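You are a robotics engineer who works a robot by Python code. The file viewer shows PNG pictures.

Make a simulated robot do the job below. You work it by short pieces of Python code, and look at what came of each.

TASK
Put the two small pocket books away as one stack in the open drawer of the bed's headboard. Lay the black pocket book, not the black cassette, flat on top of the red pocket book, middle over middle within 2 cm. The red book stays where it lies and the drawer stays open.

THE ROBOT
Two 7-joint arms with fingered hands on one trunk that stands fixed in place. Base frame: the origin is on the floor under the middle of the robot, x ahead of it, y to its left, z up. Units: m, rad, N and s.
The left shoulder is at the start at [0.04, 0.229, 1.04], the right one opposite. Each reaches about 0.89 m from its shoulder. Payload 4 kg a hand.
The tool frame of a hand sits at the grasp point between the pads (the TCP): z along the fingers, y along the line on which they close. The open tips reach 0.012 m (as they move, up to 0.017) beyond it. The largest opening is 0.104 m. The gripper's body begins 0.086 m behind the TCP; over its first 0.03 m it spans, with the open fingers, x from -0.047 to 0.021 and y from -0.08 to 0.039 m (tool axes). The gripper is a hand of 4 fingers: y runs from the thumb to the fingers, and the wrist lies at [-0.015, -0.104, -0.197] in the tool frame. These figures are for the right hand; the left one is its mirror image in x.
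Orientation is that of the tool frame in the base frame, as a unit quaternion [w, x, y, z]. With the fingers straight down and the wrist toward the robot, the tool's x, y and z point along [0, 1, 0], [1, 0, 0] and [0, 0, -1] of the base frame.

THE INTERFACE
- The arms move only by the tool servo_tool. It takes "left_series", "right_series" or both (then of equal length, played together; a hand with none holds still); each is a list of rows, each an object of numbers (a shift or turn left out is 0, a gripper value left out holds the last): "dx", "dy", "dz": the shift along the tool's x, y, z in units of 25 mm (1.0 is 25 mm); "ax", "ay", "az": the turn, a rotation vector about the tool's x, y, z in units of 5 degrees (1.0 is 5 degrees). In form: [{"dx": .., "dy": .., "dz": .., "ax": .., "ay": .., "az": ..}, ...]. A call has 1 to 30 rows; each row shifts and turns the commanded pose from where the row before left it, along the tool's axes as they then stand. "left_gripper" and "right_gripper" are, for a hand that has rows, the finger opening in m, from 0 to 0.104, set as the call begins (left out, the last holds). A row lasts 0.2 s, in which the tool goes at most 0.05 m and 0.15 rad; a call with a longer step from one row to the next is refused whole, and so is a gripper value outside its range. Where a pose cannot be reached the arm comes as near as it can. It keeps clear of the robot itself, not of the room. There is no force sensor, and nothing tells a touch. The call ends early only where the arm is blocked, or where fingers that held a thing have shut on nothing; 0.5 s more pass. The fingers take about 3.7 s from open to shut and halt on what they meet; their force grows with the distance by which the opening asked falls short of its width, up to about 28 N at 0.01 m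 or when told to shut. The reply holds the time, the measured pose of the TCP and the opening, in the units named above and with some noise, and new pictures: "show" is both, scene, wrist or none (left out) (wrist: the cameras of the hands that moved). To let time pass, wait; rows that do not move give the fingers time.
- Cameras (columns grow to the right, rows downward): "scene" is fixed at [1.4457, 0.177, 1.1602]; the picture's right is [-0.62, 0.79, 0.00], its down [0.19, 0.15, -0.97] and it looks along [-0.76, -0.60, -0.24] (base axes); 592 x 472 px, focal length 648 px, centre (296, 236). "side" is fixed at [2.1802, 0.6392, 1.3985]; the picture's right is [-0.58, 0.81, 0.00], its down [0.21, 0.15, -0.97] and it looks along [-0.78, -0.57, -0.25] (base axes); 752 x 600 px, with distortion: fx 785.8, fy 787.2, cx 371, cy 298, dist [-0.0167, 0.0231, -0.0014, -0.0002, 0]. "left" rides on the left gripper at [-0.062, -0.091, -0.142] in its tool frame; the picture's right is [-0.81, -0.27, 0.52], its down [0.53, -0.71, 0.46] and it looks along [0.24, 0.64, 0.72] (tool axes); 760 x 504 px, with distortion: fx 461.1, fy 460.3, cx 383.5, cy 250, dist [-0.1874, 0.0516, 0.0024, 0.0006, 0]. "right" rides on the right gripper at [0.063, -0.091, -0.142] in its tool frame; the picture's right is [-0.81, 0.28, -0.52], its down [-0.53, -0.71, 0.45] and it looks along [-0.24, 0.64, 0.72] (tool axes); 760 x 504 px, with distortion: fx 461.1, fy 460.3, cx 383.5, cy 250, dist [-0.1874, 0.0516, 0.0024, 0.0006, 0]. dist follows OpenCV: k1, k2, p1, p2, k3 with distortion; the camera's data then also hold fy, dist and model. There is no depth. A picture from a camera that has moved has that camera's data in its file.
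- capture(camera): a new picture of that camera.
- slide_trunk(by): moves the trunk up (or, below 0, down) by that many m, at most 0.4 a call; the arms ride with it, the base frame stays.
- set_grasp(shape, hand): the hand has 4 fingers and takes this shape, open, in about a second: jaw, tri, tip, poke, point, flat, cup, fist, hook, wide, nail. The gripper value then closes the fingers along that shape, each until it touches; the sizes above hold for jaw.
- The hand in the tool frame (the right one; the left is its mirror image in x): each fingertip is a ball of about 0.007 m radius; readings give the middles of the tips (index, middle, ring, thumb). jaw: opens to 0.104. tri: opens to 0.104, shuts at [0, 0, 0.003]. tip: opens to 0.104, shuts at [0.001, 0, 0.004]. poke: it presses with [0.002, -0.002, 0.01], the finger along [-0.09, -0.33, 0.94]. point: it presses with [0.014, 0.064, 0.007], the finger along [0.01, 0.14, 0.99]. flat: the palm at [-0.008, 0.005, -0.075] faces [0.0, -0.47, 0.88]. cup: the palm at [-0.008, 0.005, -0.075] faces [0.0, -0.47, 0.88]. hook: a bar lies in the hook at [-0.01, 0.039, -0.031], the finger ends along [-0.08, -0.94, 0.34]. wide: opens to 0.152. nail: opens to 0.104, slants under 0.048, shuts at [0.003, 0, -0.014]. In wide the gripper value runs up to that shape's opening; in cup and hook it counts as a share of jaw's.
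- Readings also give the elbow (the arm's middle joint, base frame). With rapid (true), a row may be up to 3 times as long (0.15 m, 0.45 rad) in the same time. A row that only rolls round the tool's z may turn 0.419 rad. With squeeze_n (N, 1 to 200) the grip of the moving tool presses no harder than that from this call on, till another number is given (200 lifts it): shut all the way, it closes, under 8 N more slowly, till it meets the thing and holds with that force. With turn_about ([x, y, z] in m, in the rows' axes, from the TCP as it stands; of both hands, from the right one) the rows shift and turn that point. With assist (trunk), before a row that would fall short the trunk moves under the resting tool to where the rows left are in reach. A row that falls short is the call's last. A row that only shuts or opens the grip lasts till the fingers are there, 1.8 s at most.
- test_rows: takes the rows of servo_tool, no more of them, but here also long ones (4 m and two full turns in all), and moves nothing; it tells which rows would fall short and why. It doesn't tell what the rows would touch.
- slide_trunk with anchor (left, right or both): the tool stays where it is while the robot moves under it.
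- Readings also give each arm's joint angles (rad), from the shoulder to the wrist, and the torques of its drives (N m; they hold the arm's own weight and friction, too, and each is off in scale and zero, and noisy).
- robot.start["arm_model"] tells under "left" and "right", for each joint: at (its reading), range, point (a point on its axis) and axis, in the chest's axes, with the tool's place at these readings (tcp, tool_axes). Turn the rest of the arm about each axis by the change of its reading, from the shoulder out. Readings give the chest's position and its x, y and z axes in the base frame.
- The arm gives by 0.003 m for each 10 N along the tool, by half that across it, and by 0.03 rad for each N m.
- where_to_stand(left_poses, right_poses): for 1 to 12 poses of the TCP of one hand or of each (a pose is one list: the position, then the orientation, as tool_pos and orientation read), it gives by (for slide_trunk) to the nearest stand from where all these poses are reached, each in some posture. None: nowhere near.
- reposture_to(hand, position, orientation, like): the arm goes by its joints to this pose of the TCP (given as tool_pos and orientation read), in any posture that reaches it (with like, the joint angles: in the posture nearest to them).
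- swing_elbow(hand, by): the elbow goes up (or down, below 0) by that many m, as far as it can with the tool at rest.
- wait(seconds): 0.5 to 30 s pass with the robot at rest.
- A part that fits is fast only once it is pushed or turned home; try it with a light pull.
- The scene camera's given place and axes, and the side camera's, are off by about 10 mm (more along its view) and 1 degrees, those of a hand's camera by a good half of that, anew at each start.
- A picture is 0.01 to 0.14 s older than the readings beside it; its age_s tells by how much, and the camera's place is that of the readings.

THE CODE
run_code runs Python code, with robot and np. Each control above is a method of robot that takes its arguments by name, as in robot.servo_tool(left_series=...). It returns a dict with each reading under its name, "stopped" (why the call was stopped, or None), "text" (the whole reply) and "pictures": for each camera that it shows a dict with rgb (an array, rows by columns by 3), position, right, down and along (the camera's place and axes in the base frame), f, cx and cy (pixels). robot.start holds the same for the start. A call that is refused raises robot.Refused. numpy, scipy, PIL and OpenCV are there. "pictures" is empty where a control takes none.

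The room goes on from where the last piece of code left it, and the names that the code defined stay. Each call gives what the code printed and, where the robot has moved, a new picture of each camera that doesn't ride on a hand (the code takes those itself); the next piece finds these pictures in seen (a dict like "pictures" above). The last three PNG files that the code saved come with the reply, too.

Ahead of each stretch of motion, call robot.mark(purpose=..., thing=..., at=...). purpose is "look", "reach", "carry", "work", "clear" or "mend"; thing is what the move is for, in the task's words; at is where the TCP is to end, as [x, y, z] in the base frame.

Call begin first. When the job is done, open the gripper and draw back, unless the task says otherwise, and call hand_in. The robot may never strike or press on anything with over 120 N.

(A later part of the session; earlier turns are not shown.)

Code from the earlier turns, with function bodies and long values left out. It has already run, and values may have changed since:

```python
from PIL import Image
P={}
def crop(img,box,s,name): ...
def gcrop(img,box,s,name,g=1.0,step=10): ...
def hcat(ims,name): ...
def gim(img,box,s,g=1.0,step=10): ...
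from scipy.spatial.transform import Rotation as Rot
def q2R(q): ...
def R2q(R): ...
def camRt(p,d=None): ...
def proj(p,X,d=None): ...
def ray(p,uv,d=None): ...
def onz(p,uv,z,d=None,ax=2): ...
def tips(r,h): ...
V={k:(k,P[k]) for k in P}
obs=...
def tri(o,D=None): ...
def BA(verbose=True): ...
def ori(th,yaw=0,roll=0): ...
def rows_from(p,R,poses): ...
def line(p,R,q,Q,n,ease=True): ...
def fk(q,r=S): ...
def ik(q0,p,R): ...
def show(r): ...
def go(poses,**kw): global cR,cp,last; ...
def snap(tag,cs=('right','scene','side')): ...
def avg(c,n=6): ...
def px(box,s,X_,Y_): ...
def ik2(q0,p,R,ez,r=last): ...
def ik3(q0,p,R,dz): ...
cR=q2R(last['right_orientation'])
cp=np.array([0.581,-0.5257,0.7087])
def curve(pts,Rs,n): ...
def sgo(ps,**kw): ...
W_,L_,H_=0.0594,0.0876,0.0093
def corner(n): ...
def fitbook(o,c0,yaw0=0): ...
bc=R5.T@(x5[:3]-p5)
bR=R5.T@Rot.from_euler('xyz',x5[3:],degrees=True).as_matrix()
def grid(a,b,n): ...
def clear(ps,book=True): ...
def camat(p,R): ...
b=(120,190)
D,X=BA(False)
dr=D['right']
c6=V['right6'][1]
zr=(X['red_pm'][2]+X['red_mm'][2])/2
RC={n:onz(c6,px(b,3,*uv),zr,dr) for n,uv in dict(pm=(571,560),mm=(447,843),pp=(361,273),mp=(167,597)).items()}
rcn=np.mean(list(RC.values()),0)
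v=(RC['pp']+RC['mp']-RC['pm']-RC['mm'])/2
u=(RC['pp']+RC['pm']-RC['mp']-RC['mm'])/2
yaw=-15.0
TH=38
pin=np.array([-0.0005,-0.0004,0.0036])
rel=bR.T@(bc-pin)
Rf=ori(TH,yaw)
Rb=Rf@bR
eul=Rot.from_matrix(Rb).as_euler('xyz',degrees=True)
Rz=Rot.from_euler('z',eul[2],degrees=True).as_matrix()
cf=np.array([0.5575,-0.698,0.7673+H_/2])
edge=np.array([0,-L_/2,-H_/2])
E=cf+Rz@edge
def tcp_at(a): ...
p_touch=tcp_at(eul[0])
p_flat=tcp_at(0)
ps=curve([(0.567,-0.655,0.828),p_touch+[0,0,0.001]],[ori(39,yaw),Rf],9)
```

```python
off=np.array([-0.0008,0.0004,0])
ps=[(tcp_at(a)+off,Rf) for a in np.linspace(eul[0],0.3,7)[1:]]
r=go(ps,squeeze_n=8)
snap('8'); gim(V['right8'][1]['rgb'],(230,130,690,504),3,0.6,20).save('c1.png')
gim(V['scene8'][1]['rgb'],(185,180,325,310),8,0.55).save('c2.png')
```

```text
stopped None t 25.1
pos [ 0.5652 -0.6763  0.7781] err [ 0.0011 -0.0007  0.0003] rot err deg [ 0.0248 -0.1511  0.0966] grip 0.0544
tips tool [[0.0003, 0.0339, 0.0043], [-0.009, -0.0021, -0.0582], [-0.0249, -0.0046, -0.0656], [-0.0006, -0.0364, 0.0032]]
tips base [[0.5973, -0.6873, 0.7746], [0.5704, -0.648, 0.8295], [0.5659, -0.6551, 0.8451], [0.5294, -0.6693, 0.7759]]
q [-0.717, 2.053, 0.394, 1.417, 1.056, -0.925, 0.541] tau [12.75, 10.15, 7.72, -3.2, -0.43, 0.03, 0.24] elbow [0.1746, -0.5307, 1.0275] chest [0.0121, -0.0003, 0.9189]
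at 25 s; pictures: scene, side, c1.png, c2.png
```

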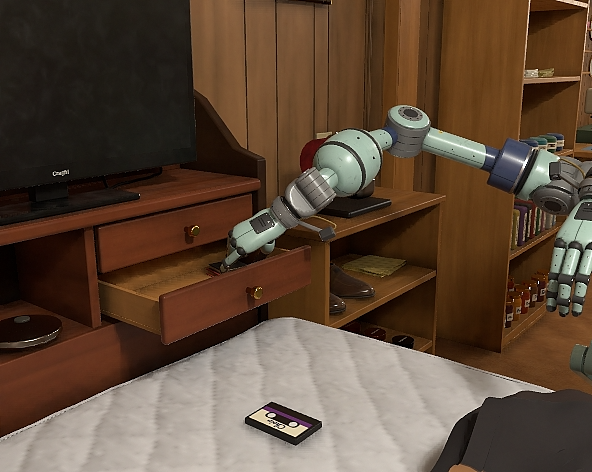

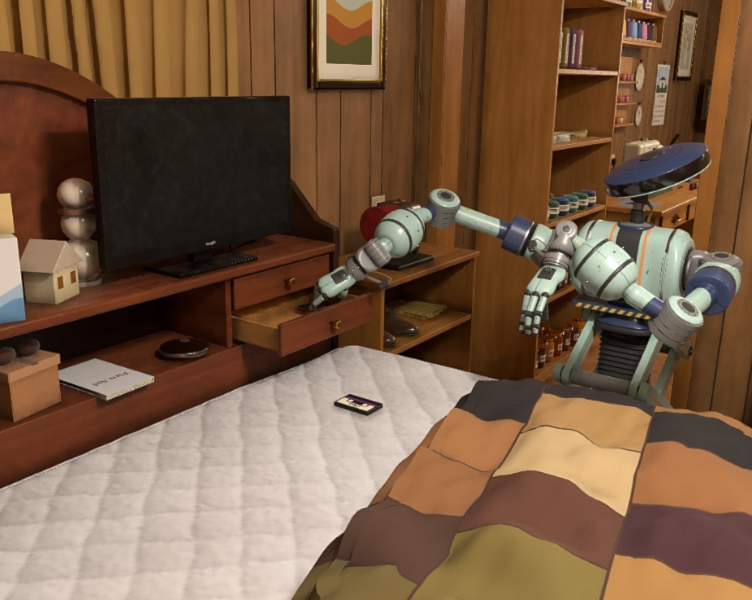

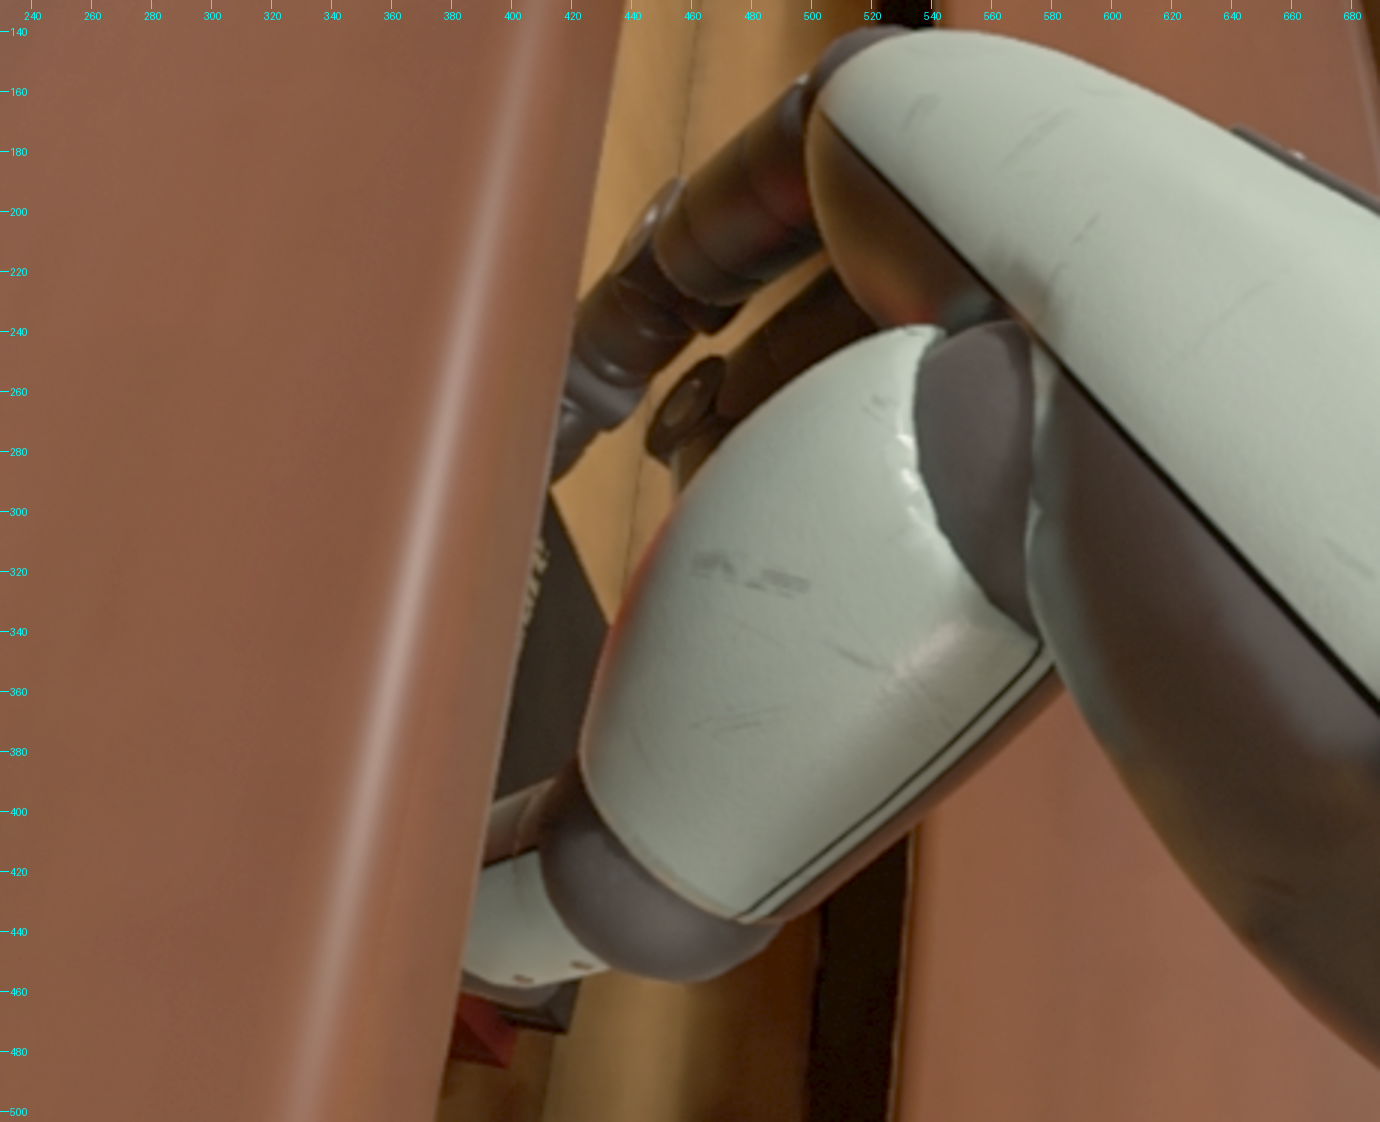

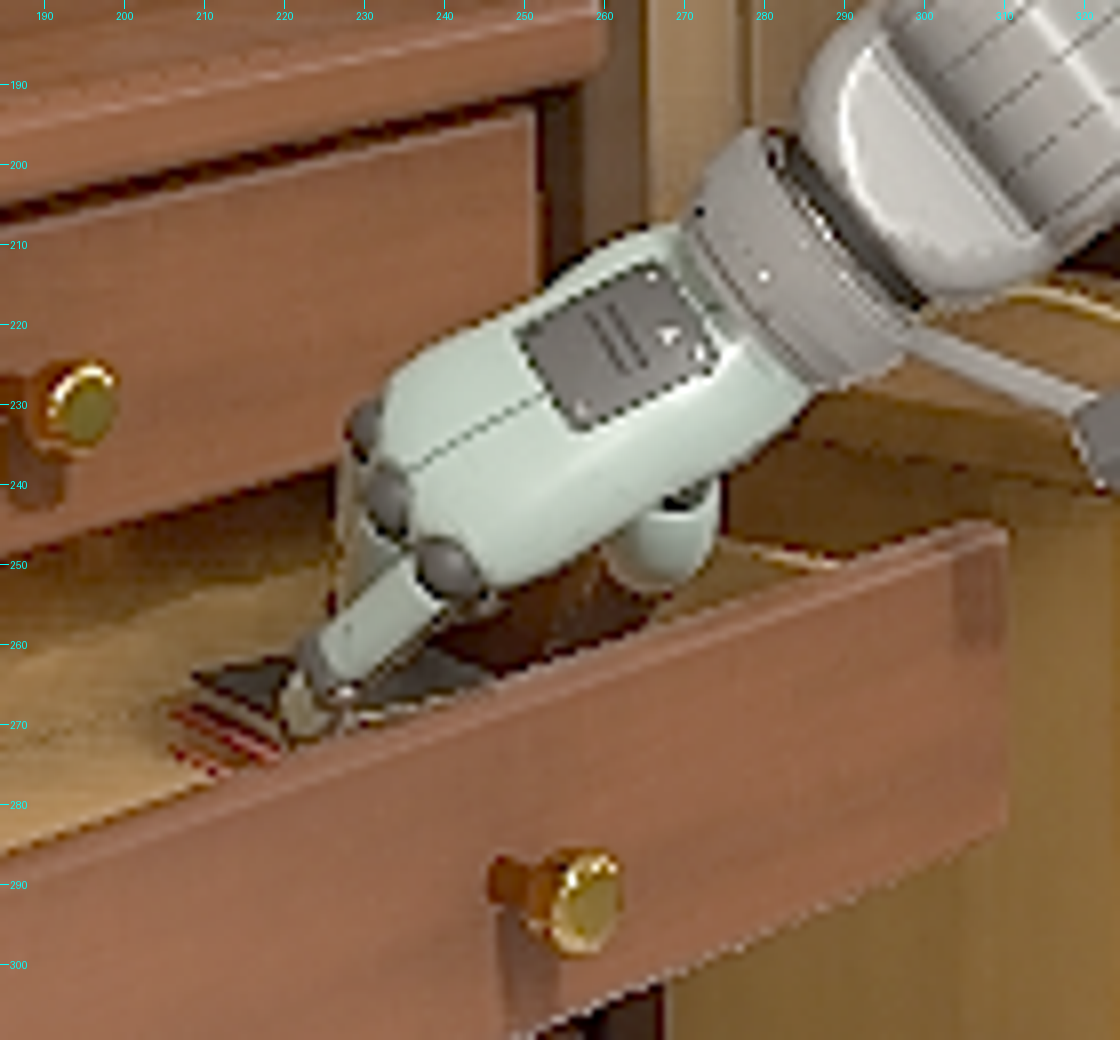

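```python
robot.mark(purpose='clear',thing='black pocket book',at=[0.565,-0.63,0.895])
r=go([(cp,cR)],right_gripper=0.076)
assert r['right_grip_width']>0.068
ps=curve([(0.565,-0.663,0.82),(0.565,-0.63,0.895)],[cR,cR],7); clear(ps,False)
r=sgo(ps)
snap('9'); gim(V['right9'][1]['rgb'],(120,220,400,504),4,0.6,20).save('c1.png')
gim(V['scene9'][1]['rgb'],(185,200,325,310),8,0.6).save('c2.png')
```

```text
stopped None t 26.7
pos [ 0.5645 -0.6769  0.777 ] err [ 0.0004 -0.0013 -0.0008] rot err deg [0.2263 0.0035 0.1233] grip 0.0777
tips tool [[0.0, 0.0461, 0.0042], [-0.0091, -0.0037, -0.0488], [-0.0252, -0.0072, -0.0563], [-0.0003, -0.045, 0.0033]]
tips base [[0.6084, -0.6912, 0.7736], [0.5668, -0.654, 0.8211], [0.5613, -0.661, 0.8369], [0.5204, -0.6675, 0.7746]]
q [-0.717, 2.051, 0.393, 1.417, 1.058, -0.925, 0.539] tau [13.56, 11.49, 8.69, -3.69, -0.69, -0.03, 0.15] elbow [0.17, -0.5295, 1.0292] chest [0.0122, -0.0004, 0.9189]
{('hand', 'front'): (0.0136, 0), ('hand', 'side'): (0.0281, 0), ('hand', 'head'): (0.0245, 0), ('hand', 'knob2'): (0.0234, 1), ('hand', 'floor'): (0.0222, 0)}
every row is in reach
right fingertips at the last pose, as now bent (base frame): [[0.609, -0.645, 0.892], [0.568, -0.608, 0.938], [0.562, -0.614, 0.954], [0.52, -0.62, 0.892]]
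stopped None t 28.9
pos [ 0.5675 -0.63    0.8946] err [ 0.0025  0.     -0.0004] rot err deg [0.1603 0.0895 0.1006] grip 0.0777
tips tool [[0.0, 0.0458, 0.0038], [-0.0091, -0.0037, -0.0488], [-0.0252, -0.0072, -0.0563], [-0.0003, -0.045, 0.0033]]
tips base [[0.6112, -0.644, 0.8915], [0.5699, -0.6071, 0.9387], [0.5644, -0.614, 0.9545], [0.5234, -0.6206, 0.8923]]
q [-0.525, 2.149, 0.442, 1.442, 1.225, -1.124, 0.403] tau [13.29, 11.35, 8.75, -4.07, -0.82, 0.14, 0.17] elbow [0.1636, -0.5111, 1.0793] chest [0.0122, -0.0003, 0.9189]
at 29 s; pictures: scene, side, c1.png, c2.png
```

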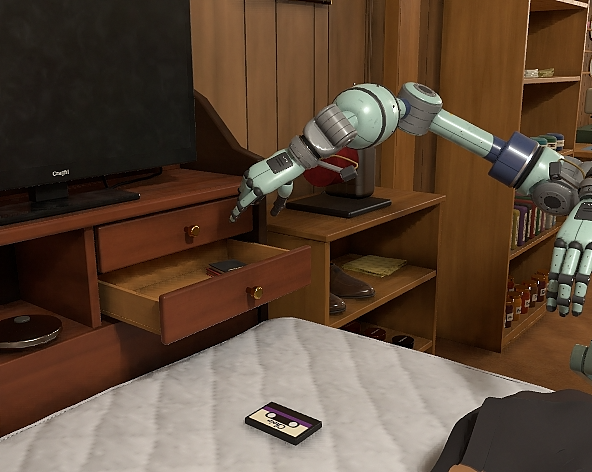

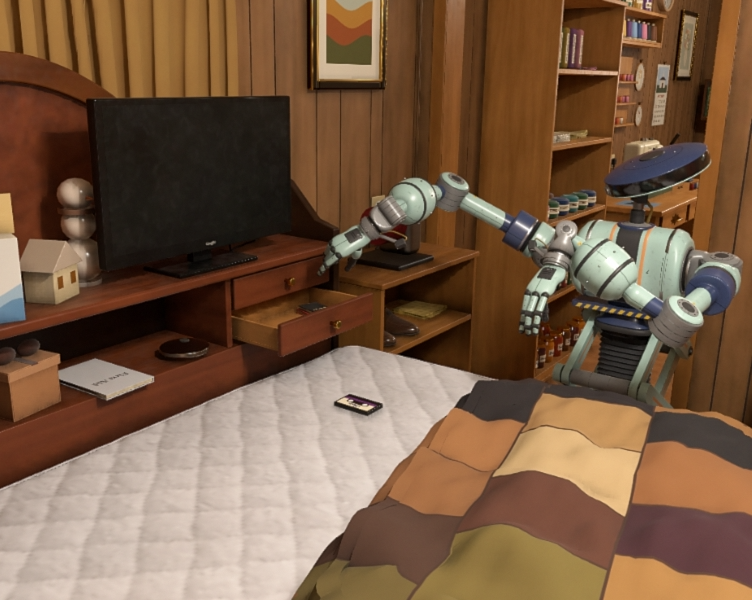

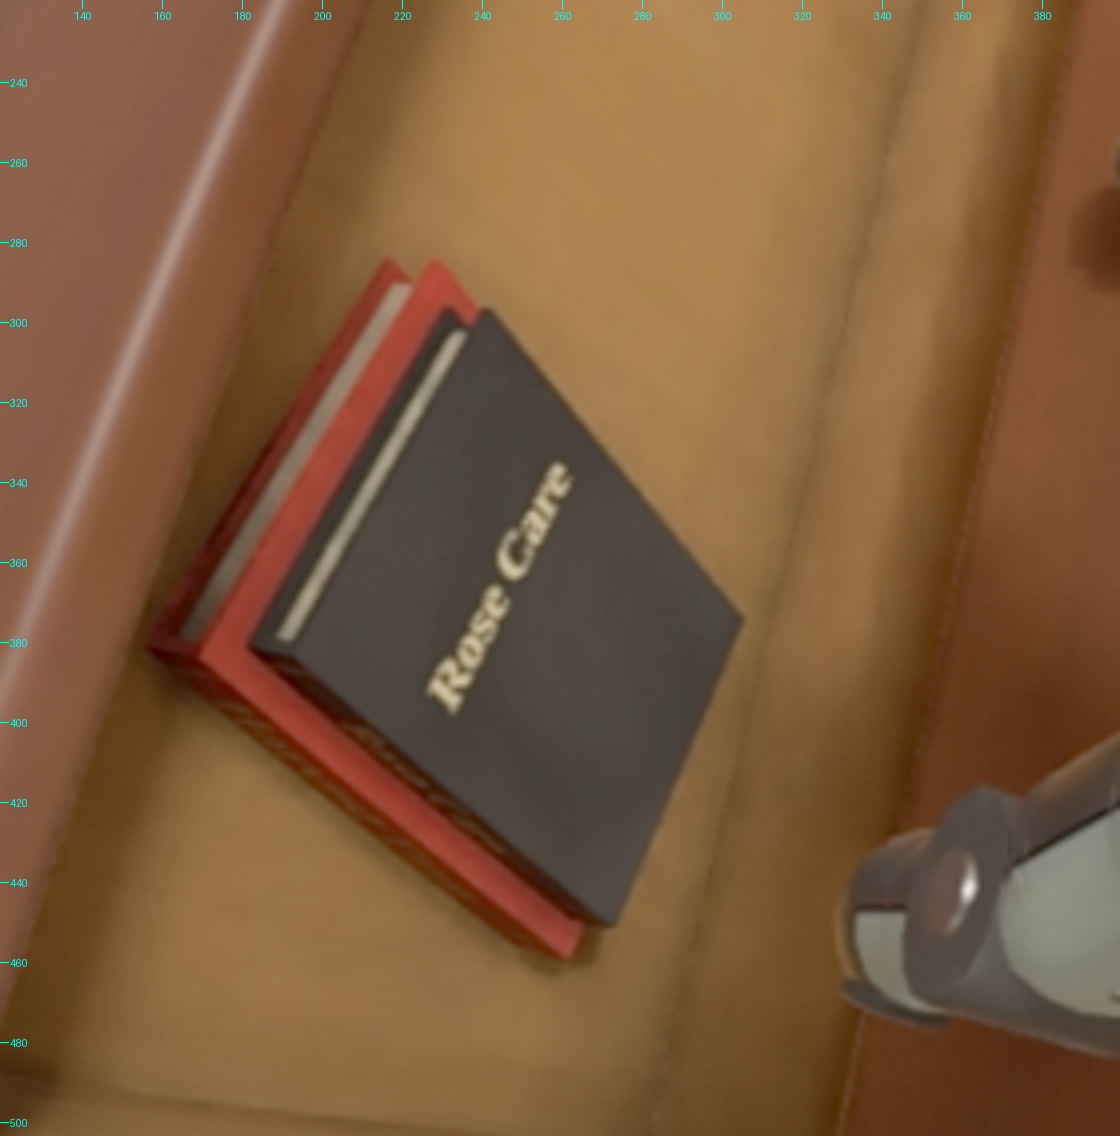

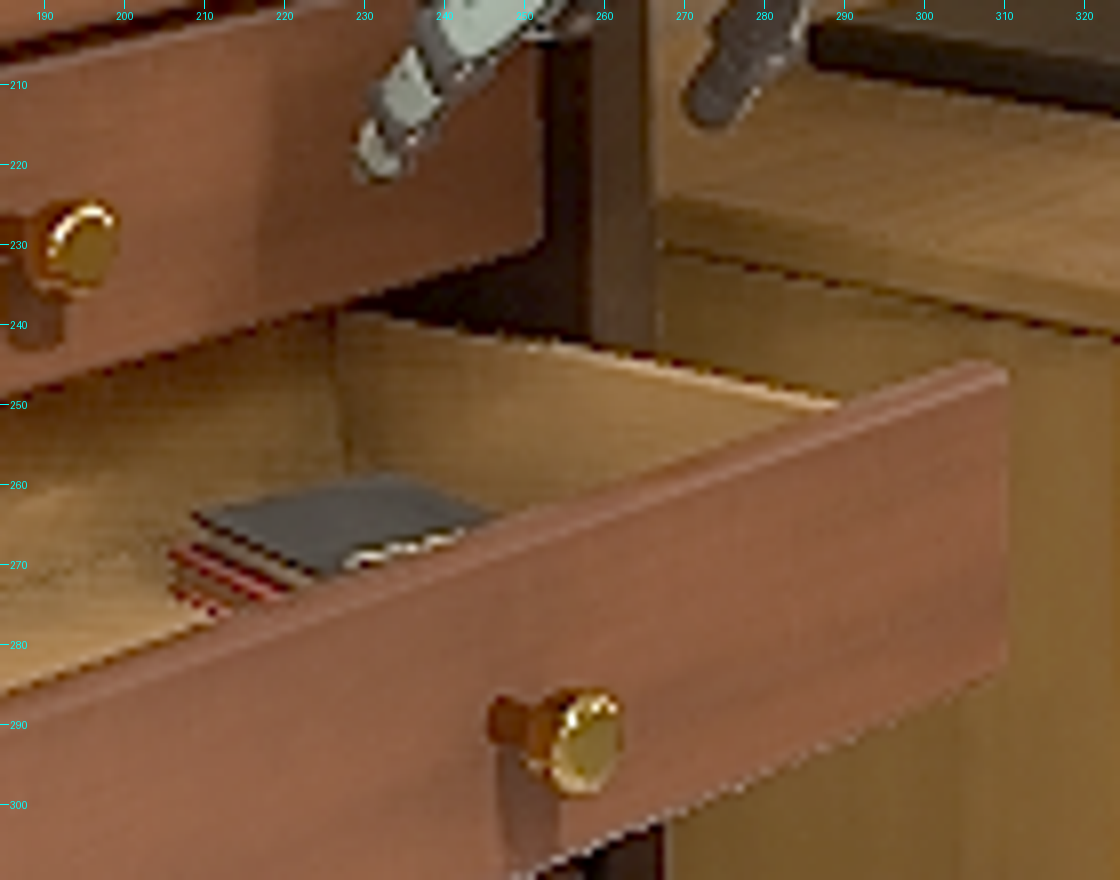

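```python
b=(120,220); c9=V['right9'][1]
bk=np.array([onz(c9,px(b,4,*uv),zr+H_,dr) for uv in [(487,306),(746,620),(613,928),(292,652)]])
rd=np.array([onz(c9,px(b,4,*uv),zr,dr) for uv in [(437,258),(570,961)]])
print('black',bk.mean(0),'red',rd.mean(0),'red before',rcn,'offset',np.linalg.norm((bk.mean(0)-rd.mean(0))[:2]))
assert np.linalg.norm((bk.mean(0)-rd.mean(0))[:2])<0.01
robot.mark(purpose='clear',thing='black pocket book',at=[0.52,-0.50,0.95])
r=sgo(line(cp,cR,(0.52,-0.50,0.95),ori(28,-10),7),right_gripper=0.104)
e=avg('side',6); d=np.abs(e['rgb'].astype(float)-P['side']['rgb']).mean(2)
e2=avg('scene',6); d2=np.abs(e2['rgb'].astype(float)-P['scene']['rgb']).mean(2)
hcat([Image.fromarray(np.clip(d*5,0,255).astype(np.uint8)).convert('RGB'),Image.fromarray(np.clip(d2*5,0,255).astype(np.uint8)).convert('RGB')],'c1.png')
```

```text
black [ 0.5585 -0.6992  0.7766] red [ 0.558  -0.6984  0.7673] red before [ 0.558  -0.6992  0.7673] offset 0.0009156965652098217
every row is in reach
right fingertips at the last pose, as now bent (base frame): [[0.564, -0.51, 0.946], [0.52, -0.486, 0.997], [0.514, -0.495, 1.011], [0.475, -0.494, 0.947]]
stopped None t 30.7
pos [ 0.5206 -0.5021  0.9507] err [ 0.0006 -0.0021  0.0007] rot err deg [-0.0212 -0.0904 -0.0936] grip 0.0977
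tips tool [[0.0, 0.0582, 0.0029], [-0.0091, -0.0037, -0.0488], [-0.0252, -0.0072, -0.0563], [0.0004, -0.0586, 0.0024]]
tips base [[0.5777, -0.5136, 0.9482], [0.5195, -0.4868, 0.9981], [0.5141, -0.4967, 1.0122], [0.4628, -0.4926, 0.9483]]
q [-0.297, 2.124, 0.543, 1.754, 1.384, -1.337, 0.51] tau [10.44, 11.28, 8.6, -4.82, -0.64, 0.11, 0.1] elbow [0.1245, -0.5139, 1.0984] chest [0.0124, -0.0006, 0.9195]
at 32 s; pictures: scene, side, c1.png
```

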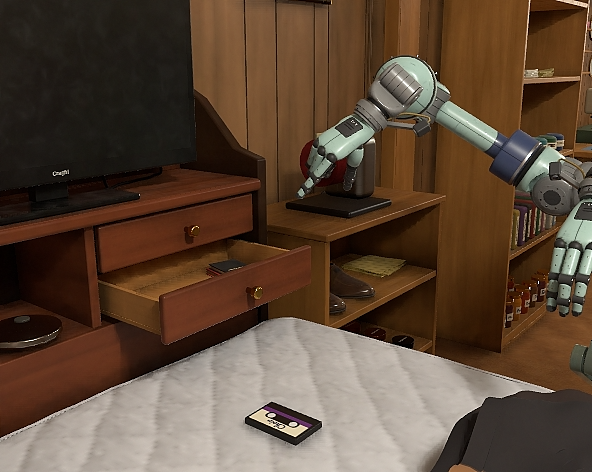

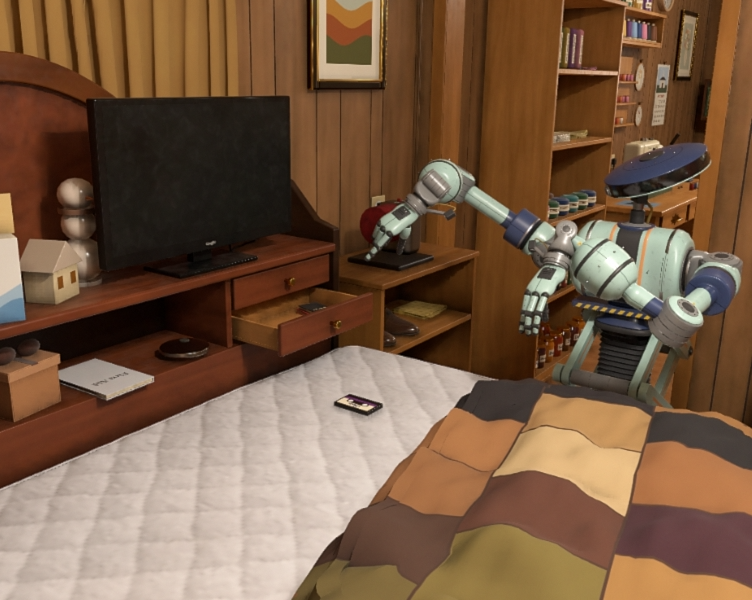

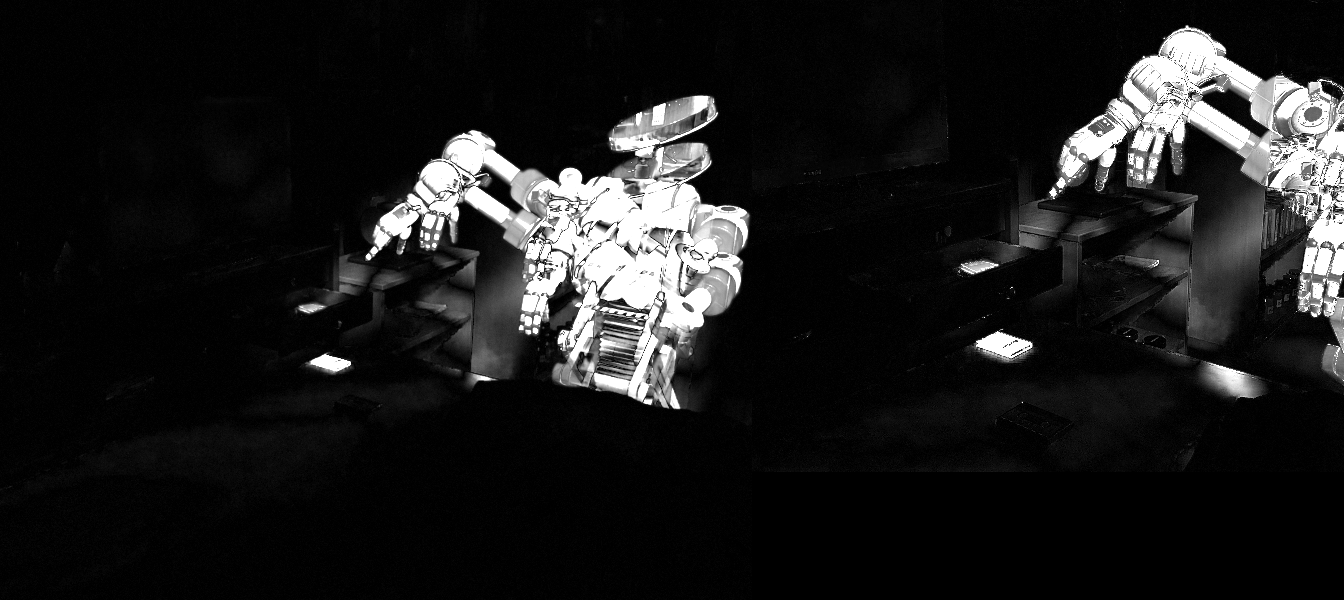

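Request:
hand_in()

```text
Handed in.
```

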